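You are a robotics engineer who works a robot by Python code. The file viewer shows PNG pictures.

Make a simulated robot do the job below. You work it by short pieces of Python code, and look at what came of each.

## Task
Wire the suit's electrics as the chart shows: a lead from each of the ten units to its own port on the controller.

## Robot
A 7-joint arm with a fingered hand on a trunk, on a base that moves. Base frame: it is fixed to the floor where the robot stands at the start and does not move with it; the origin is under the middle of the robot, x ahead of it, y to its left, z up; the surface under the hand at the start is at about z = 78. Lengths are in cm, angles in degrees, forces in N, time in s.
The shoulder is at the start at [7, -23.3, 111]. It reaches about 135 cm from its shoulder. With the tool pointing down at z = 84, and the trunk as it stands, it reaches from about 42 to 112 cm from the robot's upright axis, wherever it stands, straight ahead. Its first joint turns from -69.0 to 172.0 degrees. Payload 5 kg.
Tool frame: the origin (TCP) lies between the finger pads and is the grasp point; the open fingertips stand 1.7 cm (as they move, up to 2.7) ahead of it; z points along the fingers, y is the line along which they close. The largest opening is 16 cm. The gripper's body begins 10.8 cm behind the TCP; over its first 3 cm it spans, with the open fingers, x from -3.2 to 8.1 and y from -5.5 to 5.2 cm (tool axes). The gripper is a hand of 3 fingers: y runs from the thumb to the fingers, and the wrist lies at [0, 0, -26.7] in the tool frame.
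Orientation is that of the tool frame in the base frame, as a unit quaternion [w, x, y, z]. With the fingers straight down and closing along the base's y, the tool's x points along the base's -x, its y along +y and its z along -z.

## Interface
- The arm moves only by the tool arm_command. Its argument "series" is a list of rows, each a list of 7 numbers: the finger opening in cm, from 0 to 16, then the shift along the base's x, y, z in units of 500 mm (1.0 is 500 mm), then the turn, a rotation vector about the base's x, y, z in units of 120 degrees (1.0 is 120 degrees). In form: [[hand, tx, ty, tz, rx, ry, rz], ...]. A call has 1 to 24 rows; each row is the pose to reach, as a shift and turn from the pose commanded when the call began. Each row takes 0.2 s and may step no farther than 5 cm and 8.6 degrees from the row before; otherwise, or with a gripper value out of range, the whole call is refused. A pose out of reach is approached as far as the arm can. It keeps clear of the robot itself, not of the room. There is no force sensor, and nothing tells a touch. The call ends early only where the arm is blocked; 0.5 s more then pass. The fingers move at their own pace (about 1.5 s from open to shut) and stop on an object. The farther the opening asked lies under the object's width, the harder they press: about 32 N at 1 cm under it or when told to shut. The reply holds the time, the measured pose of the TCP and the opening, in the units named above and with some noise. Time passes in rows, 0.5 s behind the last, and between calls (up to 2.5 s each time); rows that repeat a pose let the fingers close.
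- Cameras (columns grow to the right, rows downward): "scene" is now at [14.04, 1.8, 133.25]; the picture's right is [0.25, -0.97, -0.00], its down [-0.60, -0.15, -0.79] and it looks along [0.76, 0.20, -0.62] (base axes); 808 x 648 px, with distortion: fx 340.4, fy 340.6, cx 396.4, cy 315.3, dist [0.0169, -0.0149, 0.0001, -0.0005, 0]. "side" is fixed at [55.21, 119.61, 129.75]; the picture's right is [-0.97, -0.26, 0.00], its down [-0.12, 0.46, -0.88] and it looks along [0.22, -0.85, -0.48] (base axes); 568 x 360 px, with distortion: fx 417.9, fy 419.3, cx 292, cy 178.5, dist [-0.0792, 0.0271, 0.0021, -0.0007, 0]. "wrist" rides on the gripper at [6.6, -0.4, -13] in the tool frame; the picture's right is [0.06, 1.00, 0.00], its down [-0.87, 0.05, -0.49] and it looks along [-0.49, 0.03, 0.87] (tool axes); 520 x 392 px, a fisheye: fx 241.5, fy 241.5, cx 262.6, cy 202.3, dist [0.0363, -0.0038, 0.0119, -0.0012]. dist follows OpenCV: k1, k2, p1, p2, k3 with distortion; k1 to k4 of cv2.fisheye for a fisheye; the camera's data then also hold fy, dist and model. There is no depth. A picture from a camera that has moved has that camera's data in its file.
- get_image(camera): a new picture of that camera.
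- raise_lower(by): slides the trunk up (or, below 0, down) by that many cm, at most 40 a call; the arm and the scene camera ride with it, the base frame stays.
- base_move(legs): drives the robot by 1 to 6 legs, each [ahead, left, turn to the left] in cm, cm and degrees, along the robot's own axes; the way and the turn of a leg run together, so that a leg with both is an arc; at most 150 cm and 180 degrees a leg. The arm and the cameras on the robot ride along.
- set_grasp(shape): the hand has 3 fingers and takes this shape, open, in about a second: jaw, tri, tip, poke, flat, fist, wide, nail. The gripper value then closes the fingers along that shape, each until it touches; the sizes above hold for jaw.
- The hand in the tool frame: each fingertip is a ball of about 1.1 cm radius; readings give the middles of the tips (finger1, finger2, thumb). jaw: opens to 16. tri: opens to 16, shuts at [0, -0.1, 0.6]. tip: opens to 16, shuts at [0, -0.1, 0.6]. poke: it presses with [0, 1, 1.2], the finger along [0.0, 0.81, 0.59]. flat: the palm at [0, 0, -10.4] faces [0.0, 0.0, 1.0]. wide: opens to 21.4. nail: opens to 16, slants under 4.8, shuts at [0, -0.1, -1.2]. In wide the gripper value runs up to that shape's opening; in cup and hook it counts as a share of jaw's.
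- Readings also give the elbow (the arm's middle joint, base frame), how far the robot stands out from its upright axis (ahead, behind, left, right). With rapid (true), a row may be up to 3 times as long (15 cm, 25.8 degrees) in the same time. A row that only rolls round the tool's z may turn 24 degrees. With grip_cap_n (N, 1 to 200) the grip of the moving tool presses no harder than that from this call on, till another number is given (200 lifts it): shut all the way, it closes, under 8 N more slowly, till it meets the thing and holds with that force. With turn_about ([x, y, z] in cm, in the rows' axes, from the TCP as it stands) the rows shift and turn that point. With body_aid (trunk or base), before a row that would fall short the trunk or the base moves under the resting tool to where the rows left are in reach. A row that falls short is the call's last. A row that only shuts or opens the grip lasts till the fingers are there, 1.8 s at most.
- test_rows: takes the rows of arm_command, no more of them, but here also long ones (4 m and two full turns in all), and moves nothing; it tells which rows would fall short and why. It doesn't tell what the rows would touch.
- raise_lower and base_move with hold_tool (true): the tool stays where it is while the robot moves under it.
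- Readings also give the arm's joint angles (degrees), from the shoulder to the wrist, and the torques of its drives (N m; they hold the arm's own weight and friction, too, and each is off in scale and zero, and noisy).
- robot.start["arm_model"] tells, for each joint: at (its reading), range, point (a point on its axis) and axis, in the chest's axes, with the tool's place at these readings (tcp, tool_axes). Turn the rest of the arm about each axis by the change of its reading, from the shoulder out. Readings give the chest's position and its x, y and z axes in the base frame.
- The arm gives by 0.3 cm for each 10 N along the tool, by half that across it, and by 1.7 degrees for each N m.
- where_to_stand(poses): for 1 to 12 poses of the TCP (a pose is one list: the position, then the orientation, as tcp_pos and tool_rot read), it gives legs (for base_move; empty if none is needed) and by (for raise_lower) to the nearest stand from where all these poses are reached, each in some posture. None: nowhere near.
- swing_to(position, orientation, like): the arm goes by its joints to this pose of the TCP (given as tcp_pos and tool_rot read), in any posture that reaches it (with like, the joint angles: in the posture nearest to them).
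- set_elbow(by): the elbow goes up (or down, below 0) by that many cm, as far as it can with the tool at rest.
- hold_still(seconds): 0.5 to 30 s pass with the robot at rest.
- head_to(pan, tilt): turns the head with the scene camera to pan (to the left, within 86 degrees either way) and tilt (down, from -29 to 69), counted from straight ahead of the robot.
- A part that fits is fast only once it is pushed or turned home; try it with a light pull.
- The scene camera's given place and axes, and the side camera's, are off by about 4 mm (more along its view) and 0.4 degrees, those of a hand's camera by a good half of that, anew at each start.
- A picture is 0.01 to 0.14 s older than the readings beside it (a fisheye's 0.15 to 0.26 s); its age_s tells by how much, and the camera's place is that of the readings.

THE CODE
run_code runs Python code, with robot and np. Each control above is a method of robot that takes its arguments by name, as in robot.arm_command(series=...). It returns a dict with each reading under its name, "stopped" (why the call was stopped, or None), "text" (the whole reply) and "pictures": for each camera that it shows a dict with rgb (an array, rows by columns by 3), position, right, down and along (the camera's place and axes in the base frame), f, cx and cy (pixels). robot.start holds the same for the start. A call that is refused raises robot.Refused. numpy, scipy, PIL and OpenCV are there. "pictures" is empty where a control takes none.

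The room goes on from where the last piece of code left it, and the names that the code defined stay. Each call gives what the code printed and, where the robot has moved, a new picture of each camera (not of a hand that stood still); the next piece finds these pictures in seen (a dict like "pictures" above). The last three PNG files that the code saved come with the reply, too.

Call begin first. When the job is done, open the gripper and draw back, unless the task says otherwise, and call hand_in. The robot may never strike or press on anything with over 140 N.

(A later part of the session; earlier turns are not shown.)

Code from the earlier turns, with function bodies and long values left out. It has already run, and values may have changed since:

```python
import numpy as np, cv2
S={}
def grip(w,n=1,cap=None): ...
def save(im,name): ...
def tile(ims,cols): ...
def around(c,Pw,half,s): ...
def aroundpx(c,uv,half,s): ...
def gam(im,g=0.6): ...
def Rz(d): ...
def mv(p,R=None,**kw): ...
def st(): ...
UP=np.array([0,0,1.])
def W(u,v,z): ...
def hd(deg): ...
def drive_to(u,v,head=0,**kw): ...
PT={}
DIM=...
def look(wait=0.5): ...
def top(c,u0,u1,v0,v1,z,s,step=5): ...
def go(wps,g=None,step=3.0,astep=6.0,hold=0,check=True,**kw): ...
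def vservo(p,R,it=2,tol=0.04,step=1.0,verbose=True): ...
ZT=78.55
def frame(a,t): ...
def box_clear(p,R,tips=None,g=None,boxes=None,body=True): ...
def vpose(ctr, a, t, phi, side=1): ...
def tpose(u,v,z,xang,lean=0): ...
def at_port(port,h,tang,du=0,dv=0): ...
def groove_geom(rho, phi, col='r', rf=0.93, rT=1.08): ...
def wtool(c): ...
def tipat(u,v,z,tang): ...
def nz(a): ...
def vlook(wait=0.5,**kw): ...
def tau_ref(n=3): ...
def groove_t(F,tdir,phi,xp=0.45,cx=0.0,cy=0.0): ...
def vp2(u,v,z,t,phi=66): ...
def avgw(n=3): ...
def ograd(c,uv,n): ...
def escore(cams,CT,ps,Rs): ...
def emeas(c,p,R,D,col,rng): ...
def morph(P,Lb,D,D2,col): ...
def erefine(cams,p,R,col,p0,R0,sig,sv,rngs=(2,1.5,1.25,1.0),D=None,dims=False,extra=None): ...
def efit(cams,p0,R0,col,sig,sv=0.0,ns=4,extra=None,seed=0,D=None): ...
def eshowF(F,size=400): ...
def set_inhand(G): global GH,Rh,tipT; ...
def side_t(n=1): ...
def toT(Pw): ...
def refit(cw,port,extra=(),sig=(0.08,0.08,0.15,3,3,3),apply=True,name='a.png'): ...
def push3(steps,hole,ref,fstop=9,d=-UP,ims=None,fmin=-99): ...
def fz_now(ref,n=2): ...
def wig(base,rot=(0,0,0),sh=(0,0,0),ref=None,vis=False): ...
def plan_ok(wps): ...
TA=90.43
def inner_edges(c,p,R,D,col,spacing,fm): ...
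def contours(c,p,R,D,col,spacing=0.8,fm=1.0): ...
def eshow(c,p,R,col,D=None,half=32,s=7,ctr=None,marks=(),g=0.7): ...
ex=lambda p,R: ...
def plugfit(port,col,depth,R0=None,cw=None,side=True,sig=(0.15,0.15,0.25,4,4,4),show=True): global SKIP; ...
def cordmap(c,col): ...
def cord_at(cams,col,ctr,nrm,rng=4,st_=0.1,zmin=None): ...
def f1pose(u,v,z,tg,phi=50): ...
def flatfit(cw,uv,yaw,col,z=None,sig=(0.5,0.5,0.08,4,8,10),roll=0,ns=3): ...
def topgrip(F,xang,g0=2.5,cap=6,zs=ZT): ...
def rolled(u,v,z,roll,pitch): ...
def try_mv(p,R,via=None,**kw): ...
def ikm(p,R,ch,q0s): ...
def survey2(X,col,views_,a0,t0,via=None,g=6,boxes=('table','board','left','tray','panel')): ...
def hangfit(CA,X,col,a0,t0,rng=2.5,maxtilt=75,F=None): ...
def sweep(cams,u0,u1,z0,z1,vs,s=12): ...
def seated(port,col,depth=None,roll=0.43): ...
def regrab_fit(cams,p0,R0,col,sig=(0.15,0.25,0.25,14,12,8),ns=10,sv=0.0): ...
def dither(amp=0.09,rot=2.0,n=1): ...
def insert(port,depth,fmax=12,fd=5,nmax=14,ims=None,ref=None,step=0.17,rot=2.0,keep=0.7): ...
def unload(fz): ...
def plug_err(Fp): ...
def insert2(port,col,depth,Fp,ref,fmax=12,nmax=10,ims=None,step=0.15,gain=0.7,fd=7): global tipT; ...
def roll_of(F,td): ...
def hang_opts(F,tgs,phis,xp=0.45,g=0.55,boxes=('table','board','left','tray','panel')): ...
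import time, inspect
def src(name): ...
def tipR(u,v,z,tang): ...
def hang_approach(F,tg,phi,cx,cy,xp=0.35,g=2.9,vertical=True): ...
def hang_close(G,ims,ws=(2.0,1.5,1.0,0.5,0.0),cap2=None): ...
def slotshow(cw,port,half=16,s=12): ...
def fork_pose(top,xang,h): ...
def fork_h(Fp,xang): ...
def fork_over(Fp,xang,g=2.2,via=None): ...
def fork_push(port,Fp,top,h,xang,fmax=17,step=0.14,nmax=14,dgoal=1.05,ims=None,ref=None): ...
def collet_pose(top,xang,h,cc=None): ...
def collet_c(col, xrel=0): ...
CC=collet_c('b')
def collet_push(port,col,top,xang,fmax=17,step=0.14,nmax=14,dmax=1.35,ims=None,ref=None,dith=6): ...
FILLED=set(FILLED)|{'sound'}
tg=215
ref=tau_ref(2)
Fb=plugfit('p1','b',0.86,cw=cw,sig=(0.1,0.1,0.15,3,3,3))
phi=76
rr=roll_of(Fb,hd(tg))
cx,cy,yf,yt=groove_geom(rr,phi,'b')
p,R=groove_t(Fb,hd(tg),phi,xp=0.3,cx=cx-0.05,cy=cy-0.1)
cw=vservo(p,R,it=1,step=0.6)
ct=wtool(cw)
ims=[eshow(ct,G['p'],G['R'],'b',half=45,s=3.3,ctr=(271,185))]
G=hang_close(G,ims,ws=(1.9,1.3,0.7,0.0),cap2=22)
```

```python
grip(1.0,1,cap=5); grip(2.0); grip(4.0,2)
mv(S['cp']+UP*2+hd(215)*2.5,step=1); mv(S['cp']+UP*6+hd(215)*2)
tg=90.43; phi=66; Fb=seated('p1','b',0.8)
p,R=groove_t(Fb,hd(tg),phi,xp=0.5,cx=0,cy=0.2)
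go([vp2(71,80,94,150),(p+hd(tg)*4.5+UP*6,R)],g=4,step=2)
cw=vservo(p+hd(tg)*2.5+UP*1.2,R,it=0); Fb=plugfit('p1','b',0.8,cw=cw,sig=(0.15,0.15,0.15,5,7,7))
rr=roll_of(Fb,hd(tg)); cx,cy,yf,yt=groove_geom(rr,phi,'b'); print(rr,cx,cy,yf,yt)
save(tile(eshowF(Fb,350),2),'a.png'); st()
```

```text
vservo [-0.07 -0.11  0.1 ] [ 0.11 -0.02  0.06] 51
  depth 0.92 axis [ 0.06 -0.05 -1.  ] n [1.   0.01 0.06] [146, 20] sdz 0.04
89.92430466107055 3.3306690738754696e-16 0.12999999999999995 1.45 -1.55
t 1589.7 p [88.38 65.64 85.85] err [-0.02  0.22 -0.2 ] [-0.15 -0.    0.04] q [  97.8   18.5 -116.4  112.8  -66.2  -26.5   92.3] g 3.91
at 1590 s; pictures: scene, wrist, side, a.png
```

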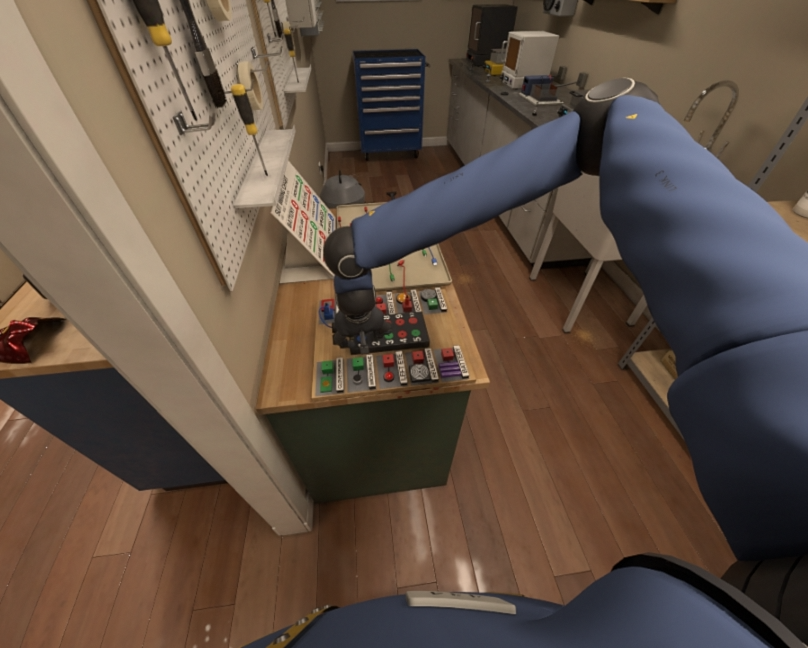

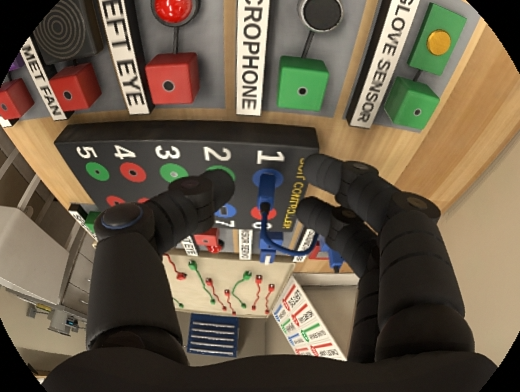

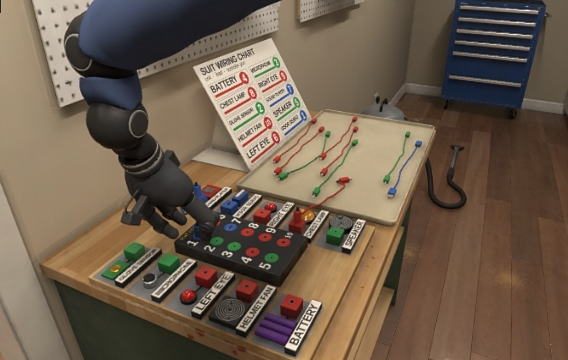

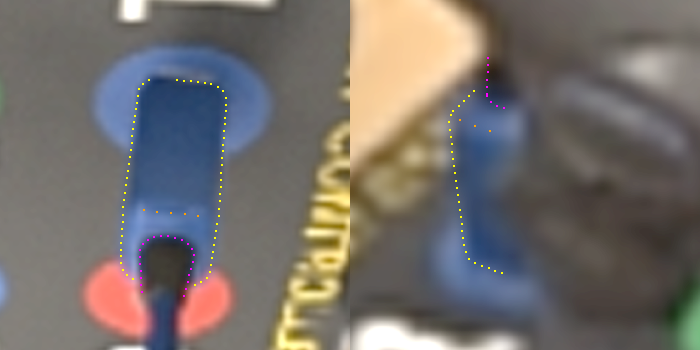

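```python
phi=71; Fv=dict(Fb); Fv['R']=frame(-UP,hd(0.43)); 
p,R=groove_t(Fv,hd(tg),phi,xp=0.5,cx=0,cy=0.15); print(box_clear(p,R,g=3,boxes=('ctl',)))
grip(2.6); cw=vservo(p,R,it=1,step=0.6)
ct=wtool(cw); G=regrab_fit([ct],S['vR'].T@(Fb['p']-S['vp']),S['vR'].T@Fb['R'],'b',sig=(0.08,0.08,0.08,3,3,3),ns=2)
ims=[eshow(ct,G['p'],G['R'],'b',half=45,s=3.3,ctr=(271,185))]
G=hang_close(G,ims,ws=(1.6,1.0,0.5,0.0),cap2=16); set_inhand(G)
ref=tau_ref(2); t0=S['tips'][:,1].copy()
for k in range(7):
    mv(S['cp']+UP*0.22); f_=fz_now(ref,1)
    if f_<-5: dither(amp=0.06,rot=1.0); f2=fz_now(ref,1)
    else: f2=f_
    cw=vlook(); print('%.1f %.1f'%(f_,f2),S['tips'][:,1],'%.2f'%(S['vp'][2]-82.49)); ims.append(gam(aroundpx(cw,(271,185),45,3.3),0.55))
    if np.abs(S['tips'][:,1]-t0).max()>0.45: break
save(tile(ims,5),'a.png')
```

```text
{'ctl': 0.27}
  vservo [ 0.05  0.02 -0.08] [-0.04 -0.1   0.05] 46
  vservo [-0.07 -0.02  0.01] [-0.07 -0.01  0.07] 46
 in hand [0.19 0.08 0.98] a [0.26 0.06 0.96] w [ 0.96  0.   -0.26] [182] rms 0.21 [(np.float64(130.3), 0.0, 0.0), (np.float64(130.3), 0.0, 0.0)]
1.6 [ 1.8   1.92 -1.97]
1.0 [ 1.54  1.43 -1.66]
0.5 [ 1.54  1.43 -1.66]
0.0 [ 1.54  1.43 -1.66]
[ 1.54  0.55 -1.24]
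 in hand [0.29 0.24 0.79] a [ 0.22 -0.04  0.97] w [ 0.97 -0.07 -0.22] [124] rms 0.23 [(np.float64(86.4), 0.0, 0.0), (np.float64(86.4), 0.0, 0.0), (np.float64(86.3), 0.0, 0.0), (np.float64(86.3), 0.0, 0.0), (np.float64(86.3), 0.0, 0.0)]
 tipT [0.78 0.16 2.95] axis [ 0.22 -0.04  0.97] t [ 0.97 -0.07 -0.22]
-5.9 -2.8 [ 1.53  0.59 -1.24] 2.42
-8.5 -6.5 [ 1.62  0.59 -1.24] 2.58
-10.0 -5.8 [ 1.62  0.48 -1.12] 2.83
1.2 1.2 [ 1.62  0.48 -1.03] 3.26
0.4 0.4 [ 1.62  0.48 -1.03] 3.47
-0.3 -0.3 [ 1.62  0.48 -1.03] 3.63
-0.8 -0.8 [ 1.62  0.48 -1.03] 3.93
at 1623 s; pictures: scene, wrist, side, a.png
```

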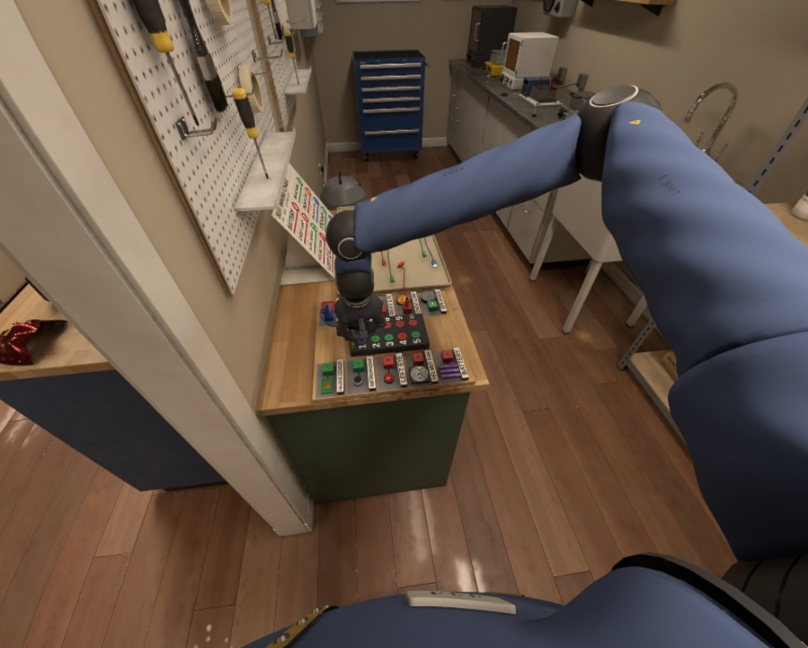

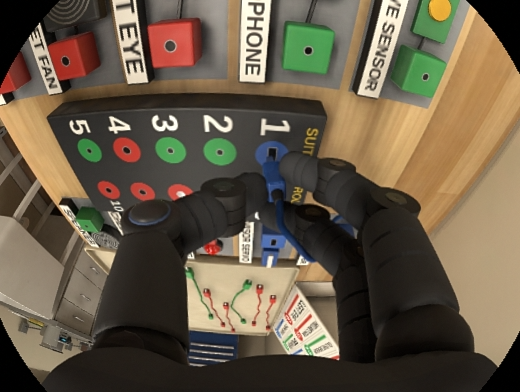

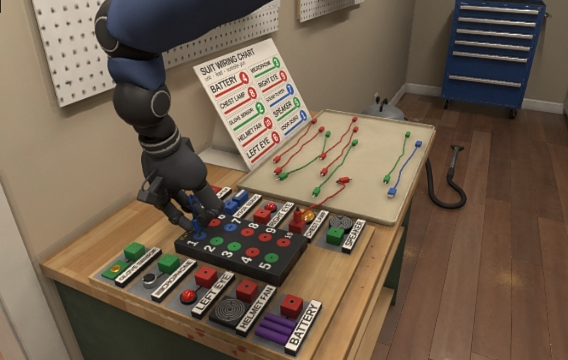

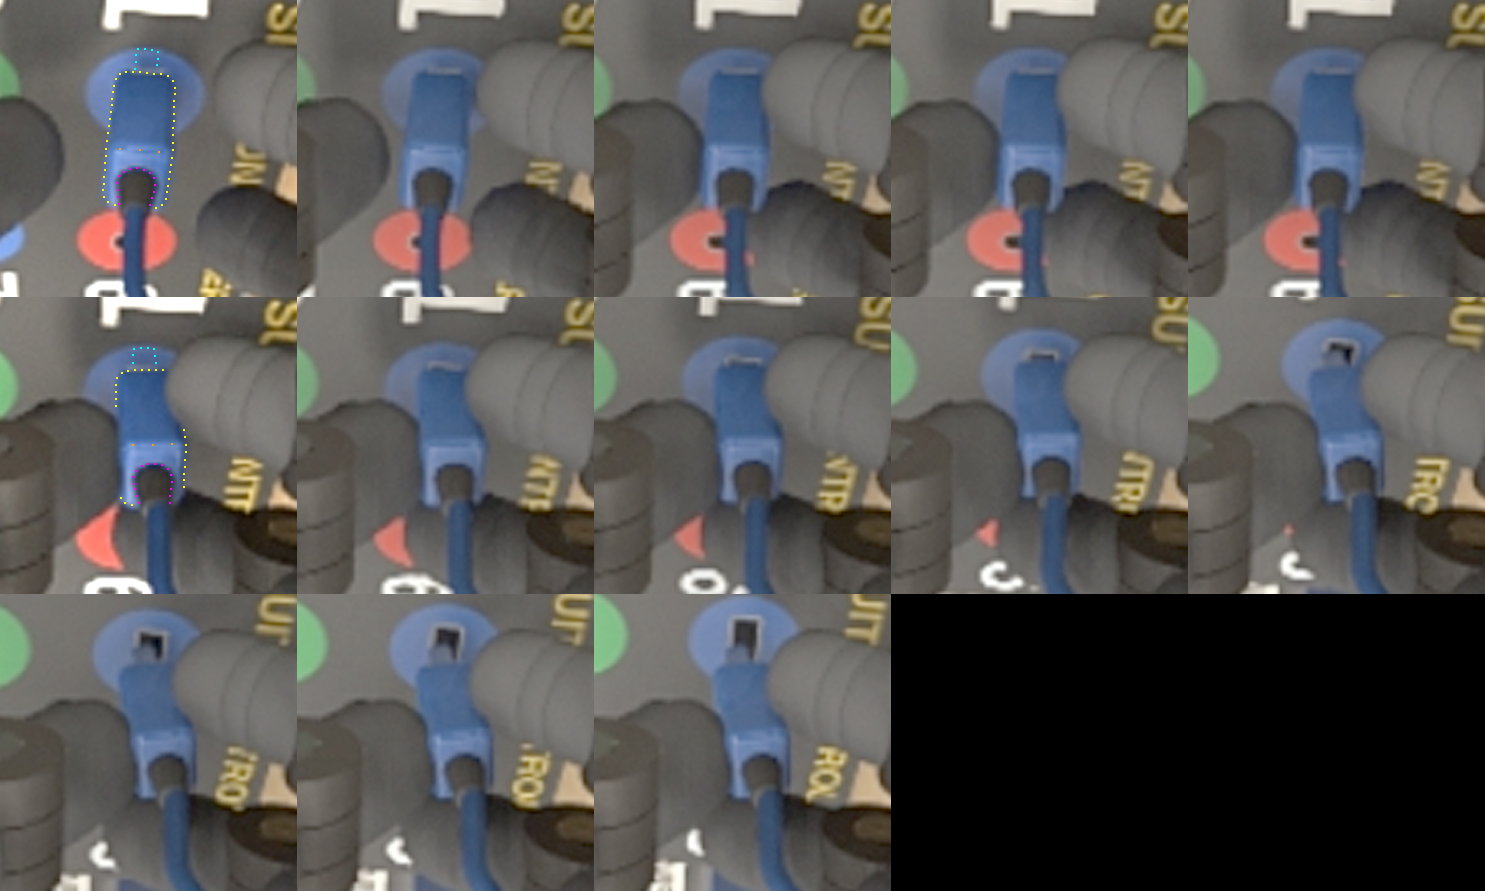

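```python
mv(S['cp']+UP*0.8); cw=vlook(); G=refit(cw,'p1',sig=(0.15,0.15,0.2,5,6,6))
go([tipat(74.8,74,84.2,TA),at_port('p7',1.3,TA)],step=1,astep=3)
cw=vservo(*at_port('p7',1.0,TA),it=1); G=refit(cw,'p7',sig=(0.08,0.08,0.12,3,3,3))
cw=vservo(*at_port('p7',0.45,TA),it=1); G=refit(cw,'p7',sig=(0.08,0.08,0.1,3,3,3)); print(S['tips'][:,1])
```

```text
fit [0.32 0.4  0.97] [ 0.19 -0.11  0.97] [120, 39] rms 0.19 [0.03 0.01 0.07 1.29 0.32 0.53] [(np.float64(121.0), 0.0, 0.0), (np.float64(120.9), 0.0, 0.0)] dv [-0.04 -0.02 -0.  ]
 tipT [0.75 0.15 3.13] axis [ 0.19 -0.11  0.97] t [ 0.96 -0.16 -0.21]
  vservo [ 0.01  0.07 -0.07] [-0.04  0.31 -0.08] 44
  vservo [-0.01  0.06  0.05] [-0.07  0.3  -0.07] 45
 fit [0.3  0.38 1.01] [ 0.19 -0.13  0.97] [117, 37] rms 0.24 [0.03 0.01 0.07 1.2  0.37 0.57] [(np.float64(121.6), 0.0, 0.0), (np.float64(121.3), 0.0, 0.1)] dv [-0.  0. -0.]
 tipT [0.72 0.09 3.17] axis [ 0.19 -0.13  0.97] t [ 0.97 -0.13 -0.21]
  vservo [ 0.03 -0.    0.02] [-0.08  0.14  0.06] 45
 fit [0.31 0.39 0.98] [ 0.18 -0.13  0.98] [124, 37] rms 0.23 [0.03 0.01 0.06 1.32 0.36 0.49] [(np.float64(122.5), 0.0, 0.0), (np.float64(122.5), 0.0, 0.0)] dv [-0.02  0.01 -0.02]
 tipT [0.71 0.11 3.14] axis [ 0.18 -0.13  0.98] t [ 0.97 -0.13 -0.2 ]
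[ 1.62  0.48 -1.03]
at 1629 s; pictures: scene, wrist, side, a.png
```

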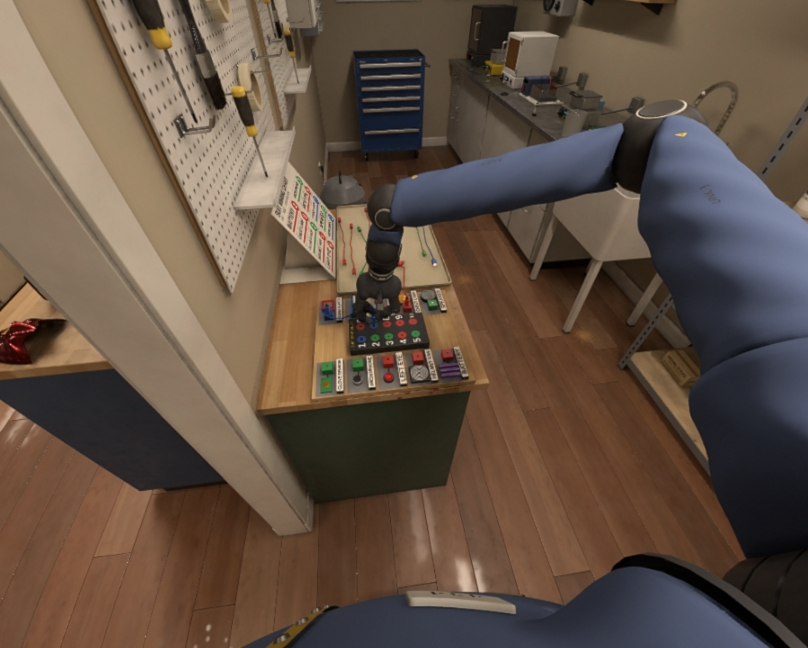

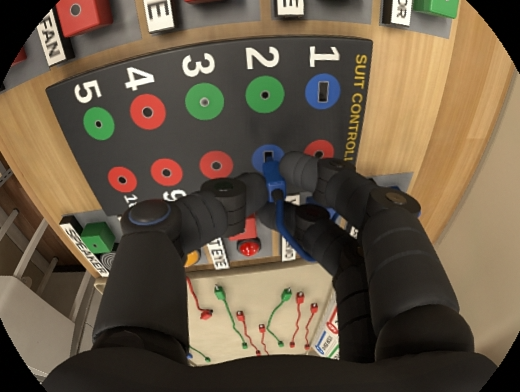

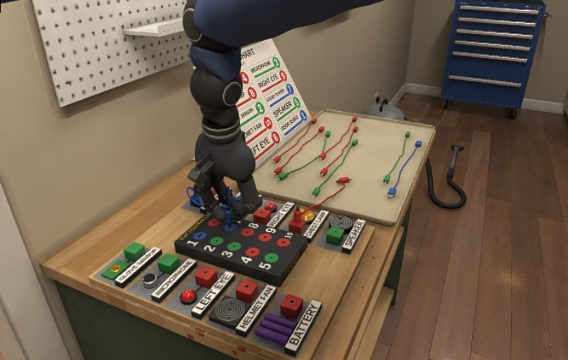

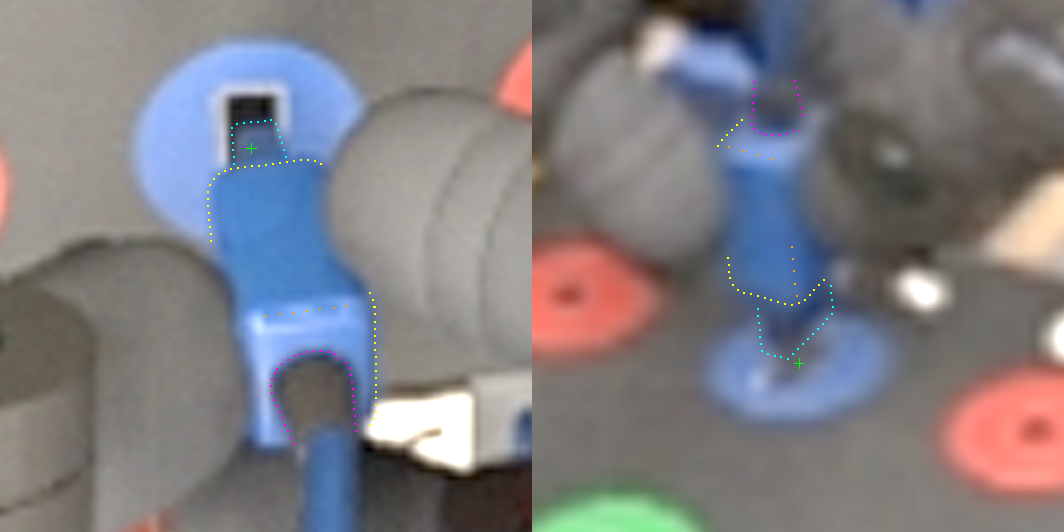

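```python
cw=vservo(*at_port('p7',0.15,TA),it=2)
ims=[]
log=insert('p7',0.45,fmax=7,fd=3.5,nmax=6,ims=None,step=0.15,rot=1.5)
ref=S['ref']
Fp=plugfit('p7','b',max(log[-1][0],0),R0=S['vR']@GH['R'],cw=S['cw']); ims+=eshowF(Fp,290)
if log[-1][0]>0.15:
    Fp,log=insert2('p7','b',0.93,Fp,ref,fmax=15,nmax=6,ims=ims,step=0.17)
save(tile(ims+eshowF(Fp,290)[1:],4),'a.png')
```

```text
vservo [ 0.04 -0.03  0.03] [-0.14  0.01 -0.18] 44
  d 0.03 F -0.7 [0.   0.02] [ 1.62  0.48 -1.03]
  d 0.05 F 0.4 [0.03 0.09] [ 1.62  0.48 -1.03]
  d 0.22 F 2.7 [0.06 0.08] [ 1.62  0.48 -1.03]
  d 0.31 F 3.9 [0.03 0.09] [ 1.62  0.48 -0.9 ]
  d 0.41 F 2.8 [-0.02 -0.05] [ 1.66  0.48 -0.9 ]
  d 0.43 F 4.8 [-0.01 -0.03] [ 1.66  0.48 -0.9 ]
  depth 0.36 axis [-0.01  0.03 -1.  ] n [ 1.    0.04 -0.01] [102, 23] sdz 0.06
  depth 0.42 axis [-0.04 -0.   -1.  ] n [ 1.    0.05 -0.04] [100, 26] sdz 0.06
     F 6.7 tool z 2.63 [ 1.66  0.48 -0.9 ]
  depth 0.50 axis [-0.01 -0.02 -1.  ] n [ 1.    0.04 -0.01] [99, 24] sdz 0.06
     F 9.7 tool z 2.53 [ 1.66  0.48 -0.9 ]
  depth 0.53 axis [-0.01  0.01 -1.  ] n [ 1.    0.05 -0.01] [105, 21] sdz 0.05
     F 8.8 tool z 2.30 [ 1.66  0.48 -0.82]
  depth 0.58 axis [ 0.   -0.05 -1.  ] n [ 1.    0.06 -0.  ] [109, 18] sdz 0.05
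     F 4.7 tool z 1.85 [ 1.45  0.48 -0.71]
  depth 0.57 axis [-0.   -0.04 -1.  ] n [ 1.    0.05 -0.  ] [119, 17] sdz 0.05
     F 4.6 tool z 1.82 [ 1.45  0.48 -0.71]
  depth 0.60 axis [-0.01 -0.   -1.  ] n [ 1.    0.04 -0.01] [122, 19] sdz 0.05
     F 7.4 tool z 1.75 [ 1.45  0.48 -0.71]
at 1652 s; pictures: scene, wrist, side, a.png
```

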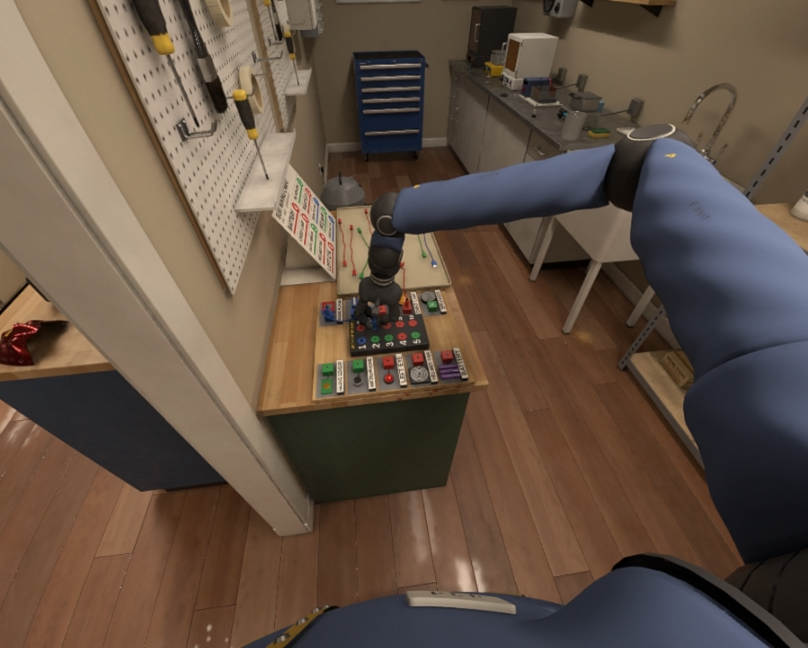

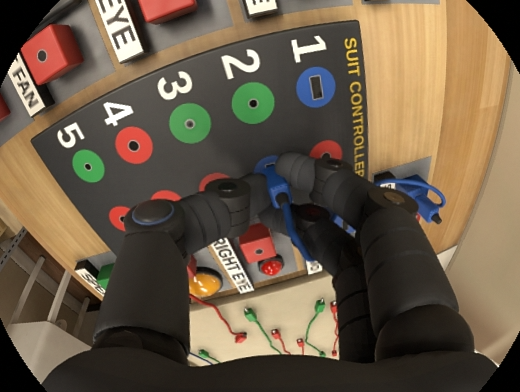

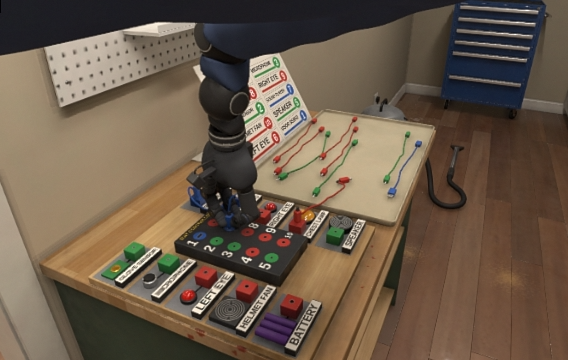

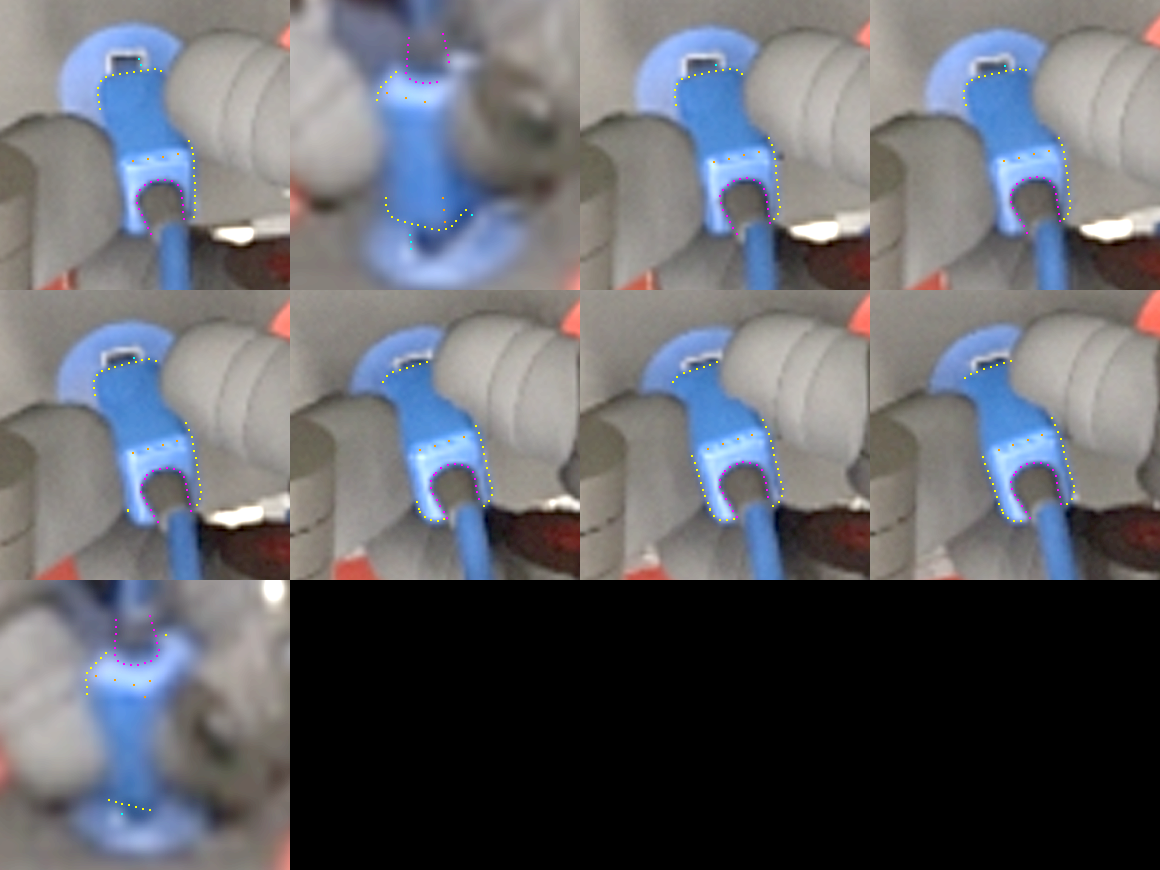

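```python
def release(fz=0):
    unload(fz); g0=max(0.4,S['r']['grip_width']); grip(g0+0.2,1,cap=5); grip(g0+0.8); grip(3.0,2)
def collet_c(col,xrel=0):
    D=DIM[col]; hw,hh=D['w']/2,D['h']/2; Q=Rz(xrel)[:2,:2]; best=None; r=np.array([0.93,0.93,1.08]); cx=float(S['tips'][:2,0].mean())
    for cy in np.arange(-.3,1.3,.02):
        q=(S['tips'][:,:2]-[cx,cy])@Q; d=np.linalg.norm(np.maximum(np.abs(q)-[hw,hh],0),axis=1); z=S['tips'][:,2]+np.sqrt(np.maximum(r**2-d**2,0))-3*np.maximum(d-r,0)
        if z[2]<max(z[:2].max(),S['tips'][2,2]+0.75): return np.array([cx,cy,z.max()])
    return np.array([cx,cy,z.max()])
def collet_go(port,col,xang,Fp,xrel=0,ims=None,**kw):
    global CC
    D=DIM[col]; top=Fp['p']-Fp['R'][:,0]*D['L']/2; CC=np.array([0,0.9,1.1])
    mv(S['cp']+UP*1.0,step=0.5); p,R=collet_pose(top,xang,0.9); mv(p+S['off'],R,step=1.0,astep=5)
    cw=vlook(); Fp=plugfit(port,col,Fp['depth'],R0=Fp['R'],cw=cw,sig=(0.15,0.15,0.2,5,5,5)); top=Fp['p']-Fp['R'][:,0]*D['L']/2
    if ims is not None: ims+=eshowF(Fp,216)
    CC=np.array([0,1.1,1.1]); vservo(*collet_pose(top,xang,0.9),it=0,verbose=False)
    grip(1.0,1,cap=8); grip(0,2); grip(0,2,cap=30); cw=vlook(); CC=collet_c(col,xrel); print(' CC',CC,S['tips'][:,1])
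    vservo(*collet_pose(top,xang,0.3),it=1,verbose=False)
    log=collet_push(port,col,top,xang,ims=ims,**kw); return log
release(7); ims=[]
log=collet_go('p7','b',90,Fp,ims=ims)
save(tile(ims,6),'a.png')
```

```text
depth 0.68 axis [ 0.03  0.04 -1.  ] n [1.   0.01 0.03] [140, 59] sdz 0.06
 CC [0.05 1.14 1.17] [ 0.52  0.19 -0.22]
  d 0.44 F -0.4 [-0.12 -0.08] [ 0.52  0.27 -0.28] [0.58 0.41 0.47]
  d 0.53 F 0.8 [-0.09 -0.09] [ 0.52  0.12 -0.17] [0.58 0.56 0.31]
  d 0.67 F 0.9 [-0.09 -0.07] [ 0.46  0.12 -0.17] [0.58 0.56 0.31]
  d 0.70 F 3.8 [-0.09 -0.09] [ 0.56  0.14 -0.19] [0.57 0.49 0.42]
  d 0.84 F 2.4 [-0.07 -0.12] [ 0.48  0.14 -0.19] [0.63 0.49 0.42]
  d 1.14 F 0.6 [ 0.03 -0.06] [ 0.41  0.31 -0.16] [0.68 0.5  0.44]
  d 1.26 F 2.8 [ 0.01 -0.04] [ 0.29  0.19 -0.15] [0.52 0.51 0.26]
  d 1.46 F 1.8 [-0.04  0.01] [ 0.18  0.19 -0.15] [0.51 0.51 0.26]
at 1677 s; pictures: scene, wrist, side, a.png
```

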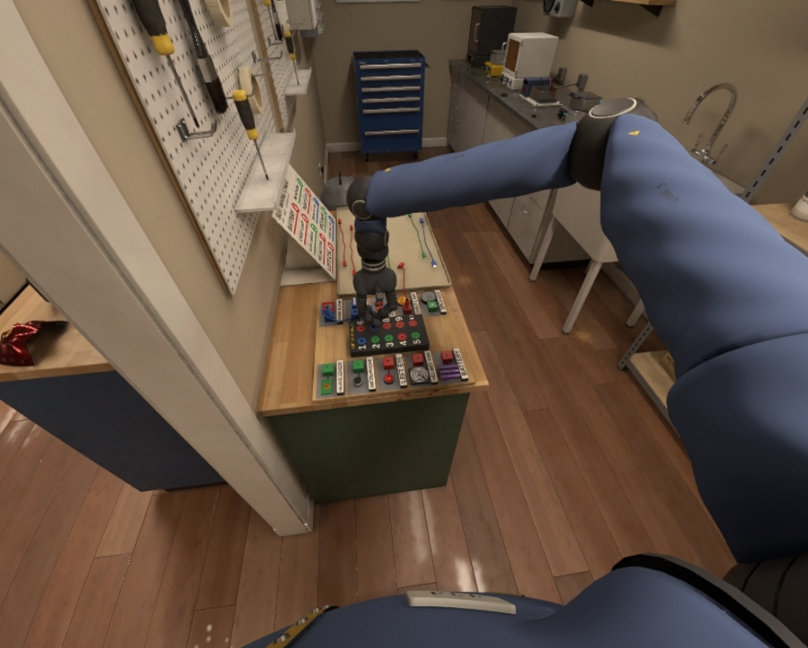

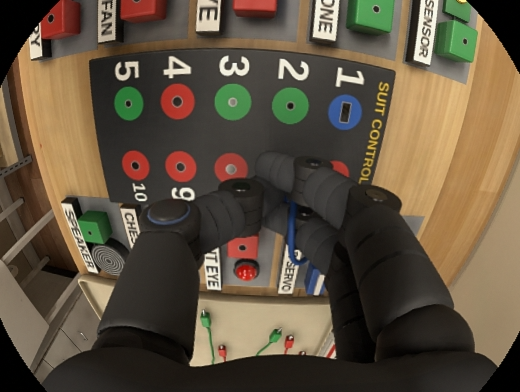

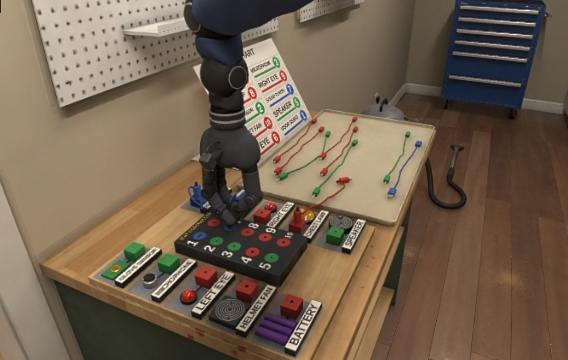

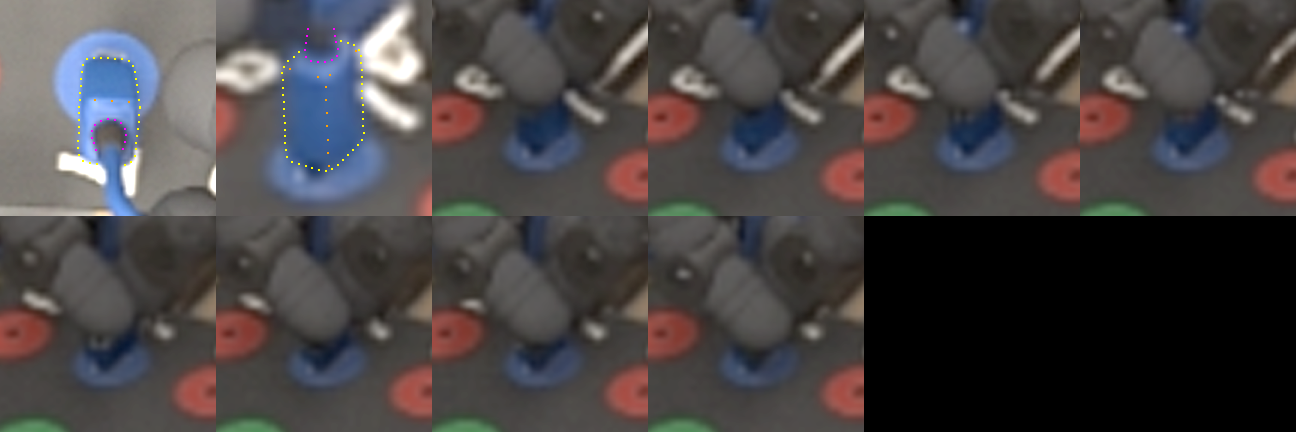

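```python
mv(S['cp']+UP*1.0,step=0.4); grip(1.0,1,cap=8); grip(3.0,2); mv(S['cp']+UP*0.5+hd(0)*1.0)
cw=vlook(); Fp=plugfit('p7','b',0.68,cw=cw,sig=(0.2,0.2,0.25,6,9,9))
save(tile(eshowF(Fp,400),2),'a.png')
```

```text
depth 0.64 axis [-0.07  0.11 -0.99] n [ 1.    0.03 -0.07] [144, 52] sdz 0.06
at 1681 s; pictures: scene, wrist, side, a.png
```

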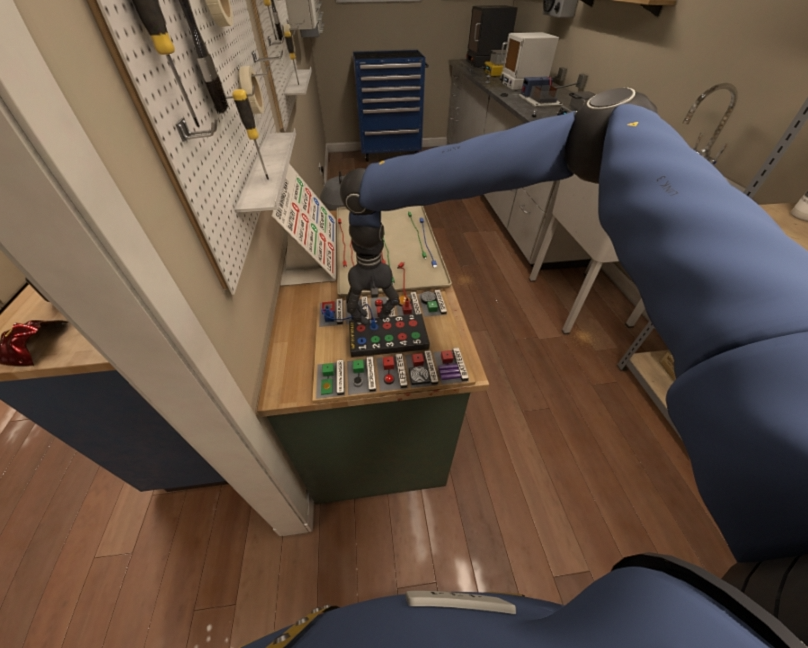

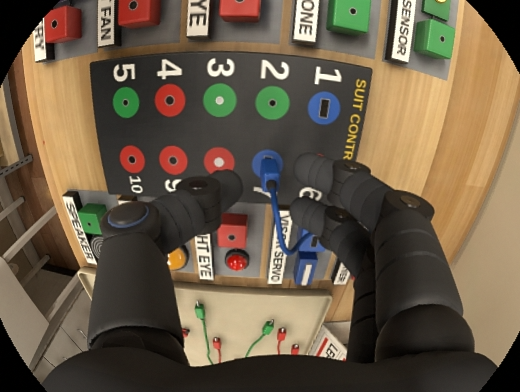

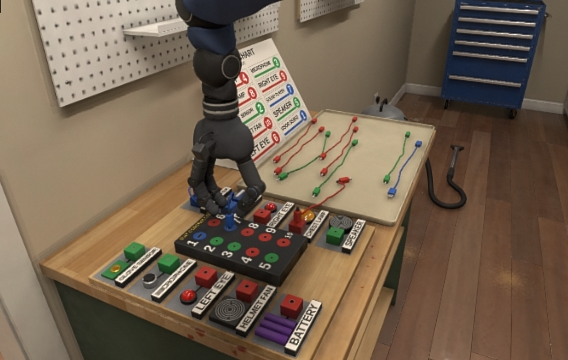

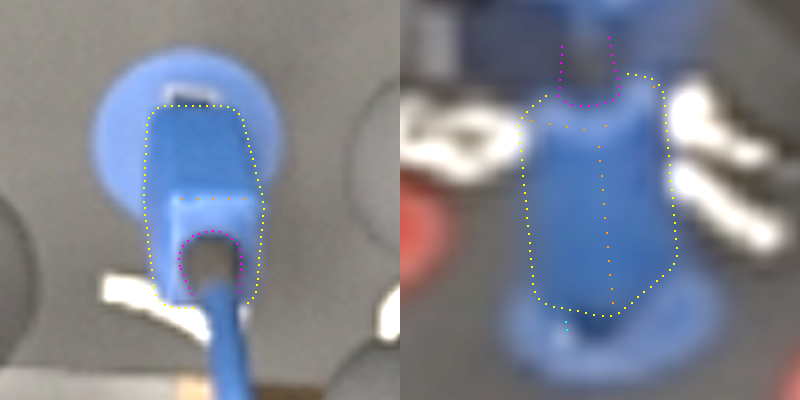

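```python
def fork_go(port,col,xang,Fp,g=1.6,dy=-0.1,ims=None,e=None,**kw):
    global CC
    D=DIM[col]; top=Fp['p']-Fp['R'][:,0]*D['L']/2
    grip(g,2,cap=40); cw=vlook(); tc=(S['tips'][0]+S['tips'][1])/2
    e=D['w']/2 if e is None else e
    CC=tc+[0,dy,np.sqrt(0.93**2-(1.5-e)**2)]; print(' CC',CC)
    p,R=collet_pose(top,xang,0.8); mv(p+S['off'],R,step=0.8); vservo(*collet_pose(top,xang,0.3),it=1,verbose=False)
    return collet_push(port,col,top,xang,ims=ims,**kw)
ims=[]; log=fork_go('p7','b',90,Fp,ims=ims)
save(tile(ims,6),'a.png')
```

```text
CC [-0.01  1.84  1.26]
  d 0.55 F 0.5 [ 0.27 -0.3 ] [ 1.76  1.77 -2.05] [0.57 0.57 0.48]
  d 0.64 F 1.6 [ 0.2  -0.28] [ 1.76  1.77 -2.05] [0.57 0.57 0.48]
  d 0.71 F 1.6 [ 0.14 -0.26] [ 1.76  1.77 -2.05] [0.57 0.57 0.48]
  d 0.70 F 5.9 [ 0.04 -0.16] [ 1.88  1.77 -2.05] [0.55 0.57 0.48]
  d 0.70 F 9.0 [ 0.04 -0.08] [ 1.88  1.77 -2.05] [0.55 0.57 0.48]
  d 0.79 F 9.5 [ 0.02 -0.11] [ 1.92  1.92 -2.05] [0.65 0.58 0.48]
  d 0.83 F 10.7 [-0.06 -0.04] [ 1.92  1.92 -2.05] [0.65 0.58 0.48]
  d 0.89 F 12.4 [0.06 0.04] [ 1.76  1.79 -2.05] [0.57 0.66 0.48]
  d 0.93 F 14.6 [0.1  0.04] [ 1.76  1.79 -2.05] [0.57 0.66 0.48]
  d 0.95 F 18.1 [0.03 0.04] [ 1.76  2.   -2.05] [0.57 0.69 0.48]
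at 1697 s; pictures: scene, wrist, side, a.png
```

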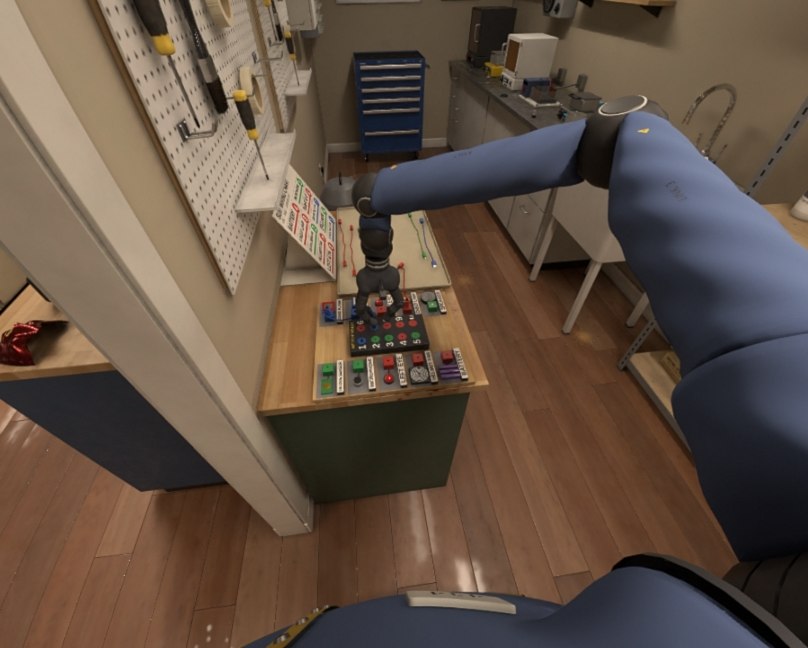

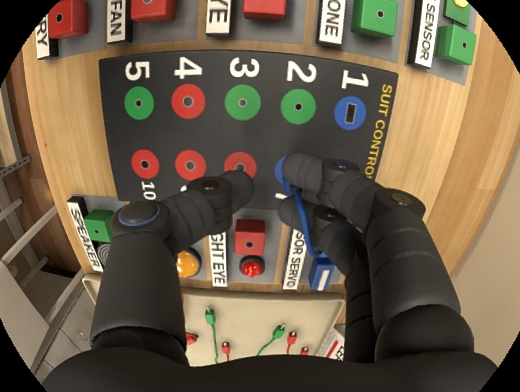

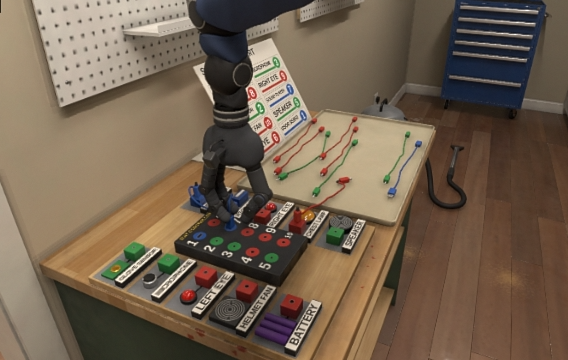

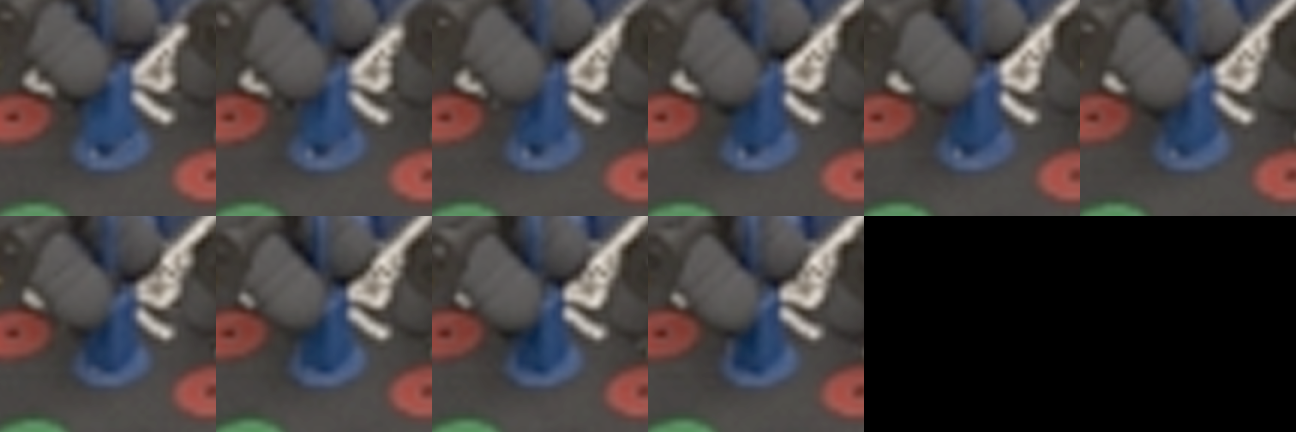

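```python
log=collet_push('p7','b',W(*PT['p7'])+UP*2.5,90,fmax=22,nmax=2,ref=S['ref'])
mv(S['cp']+UP*1.8,step=0.6); mv(S['cp']+hd(0)*2.0,g=3.5)
p,R=vpose(W(*PT['p7'])+UP*1.3+hd(90)*2.5+UP*1.8,-UP,hd(90),58)
go([(p+UP*1.0,R),(p,R)],g=4.5,step=1.0)
cw=vlook(); Fp=plugfit('p7','b',0.9,cw=cw,sig=(0.1,0.1,0.2,4,4,4))
save(tile(eshowF(Fp,400)+[gam(around(avgw(2),Fp['p'],28,7),0.6)],3),'a.png')
```

```text
d 0.93 F 18.1 [-0.02  0.04] [ 1.76  2.   -2.05] [0.57 0.69 0.48]
  d 0.96 F 22.8 [0.05 0.03] [ 1.76  1.83 -2.05] [0.57 0.56 0.48]
  depth 0.97 axis [ 0.    0.03 -1.  ] n [ 1. -0.  0.] [137, 26] sdz 0.03
at 1705 s; pictures: scene, wrist, side, a.png
```

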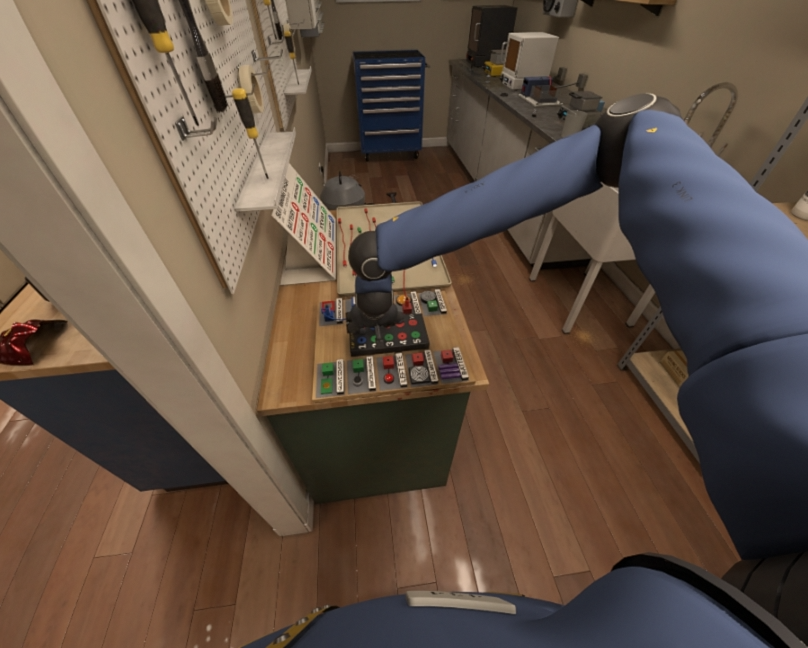

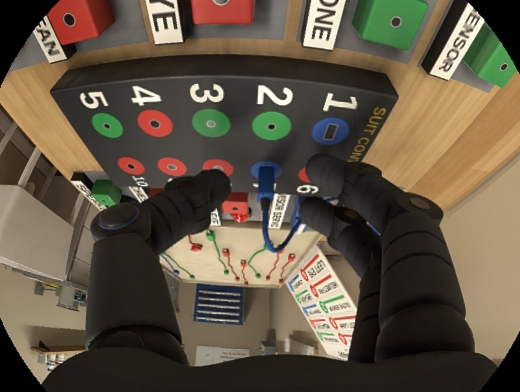

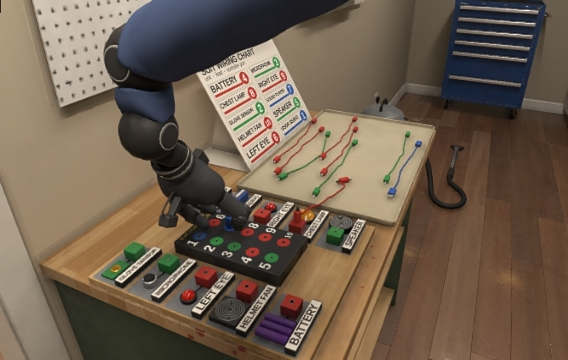

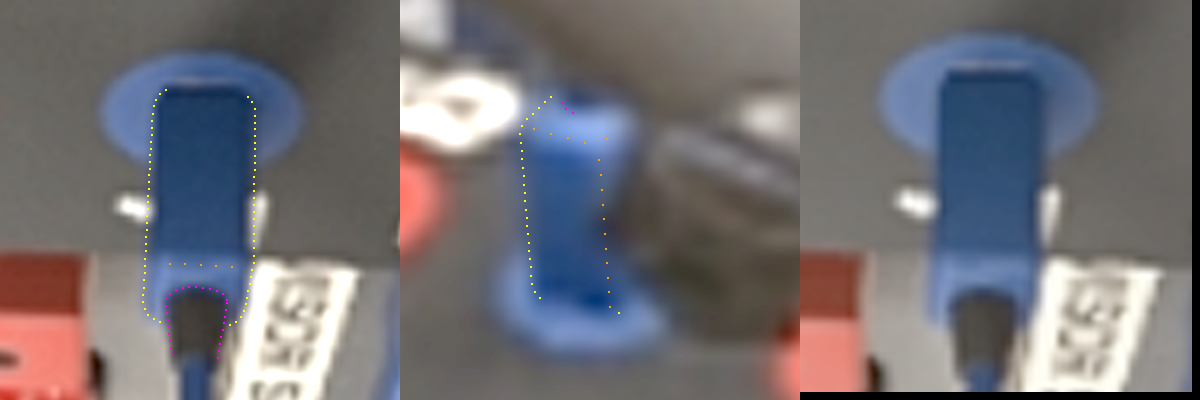

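```python
FILLED=set(FILLED)|{'p7'}
open('lib19.py','w').write('\n'.join(inspect.getsource(f) for f in [hang_approach,hang_close,slotshow,collet_pose,collet_push,release,collet_c,collet_go,fork_go]))
go([(S['cp']+hd(90)*2+UP*8,None),tpose(64,78,102,150)],step=2.5)
print({k:v for k,v in S['r'].items() if k not in ('pictures','text')})
drive_to(70,137,-90,hold_tool=True); st()
go([tpose(62,62,100,100),tpose(56,40,97,90)],g=2.5)
cw=look(); save(top(cw,42,86,4,60,ZT+0.5,18),'a.png'); st()
```

```text
{'stopped': None, 'time': 1708.4, 'tcp_pos': [76.07, 66.43, 101.99], 'tool_rot': [0.0, 0.338, 0.941, 0.002], 'grip_width': 4.4, 'shape': 'jaw', 'fingertips': [[1.5, 3.25, 0.59], [-1.52, 3.26, 0.69], [-0.08, -3.47, 0.52]], 'joint angles': [112.3, 29.3, -116.1, 105.8, -70.7, 14.5, 14.9], 'joint torques': [46.97, -4.96, 21.57, -4.47, -0.15, 0.09, -0.01], 'elbow': [43.91, 92.45, 151.32], "joints allow a turn about the tool's z of": [160.0, -190.0], 'trunk travel left (down, up)': [-72.4, 21.6], 'robot x, y, heading': [100.12, 138.57, -99.3], 'stands out': [82.9, 28.0, 28.0, 57.4], 'chest position': [99.71, 137.96, 133.17], 'chest axes': [[-0.1603, -0.9871, -0.0049], [0.9871, -0.1603, 0.0031], [-0.0038, -0.0043, 1.0]], 'head pan, tilt': [-8.1, 44.9]}
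base [ 69.7  136.32   0.  ] -89.7 tcp [ 64.01  77.75 102.06]
t 1712.6 p [ 75.96  66.12 102.06] err [0. 0. 0.] [0. 0. 0.] q [ 112.6   27.7 -111.2  126.2  -70.3   10.    36.9] g 4.4
t 1717.5 p [61.85 30.15 96.89] err [ 0.02 -0.06 -0.11] [ 0.06 -0.25  0.01] q [ 104.1   16.9 -121.5   66.7  -69.6   22.8   50.6] g 2.51
at 1717 s; pictures: scene, wrist, side, a.png
```

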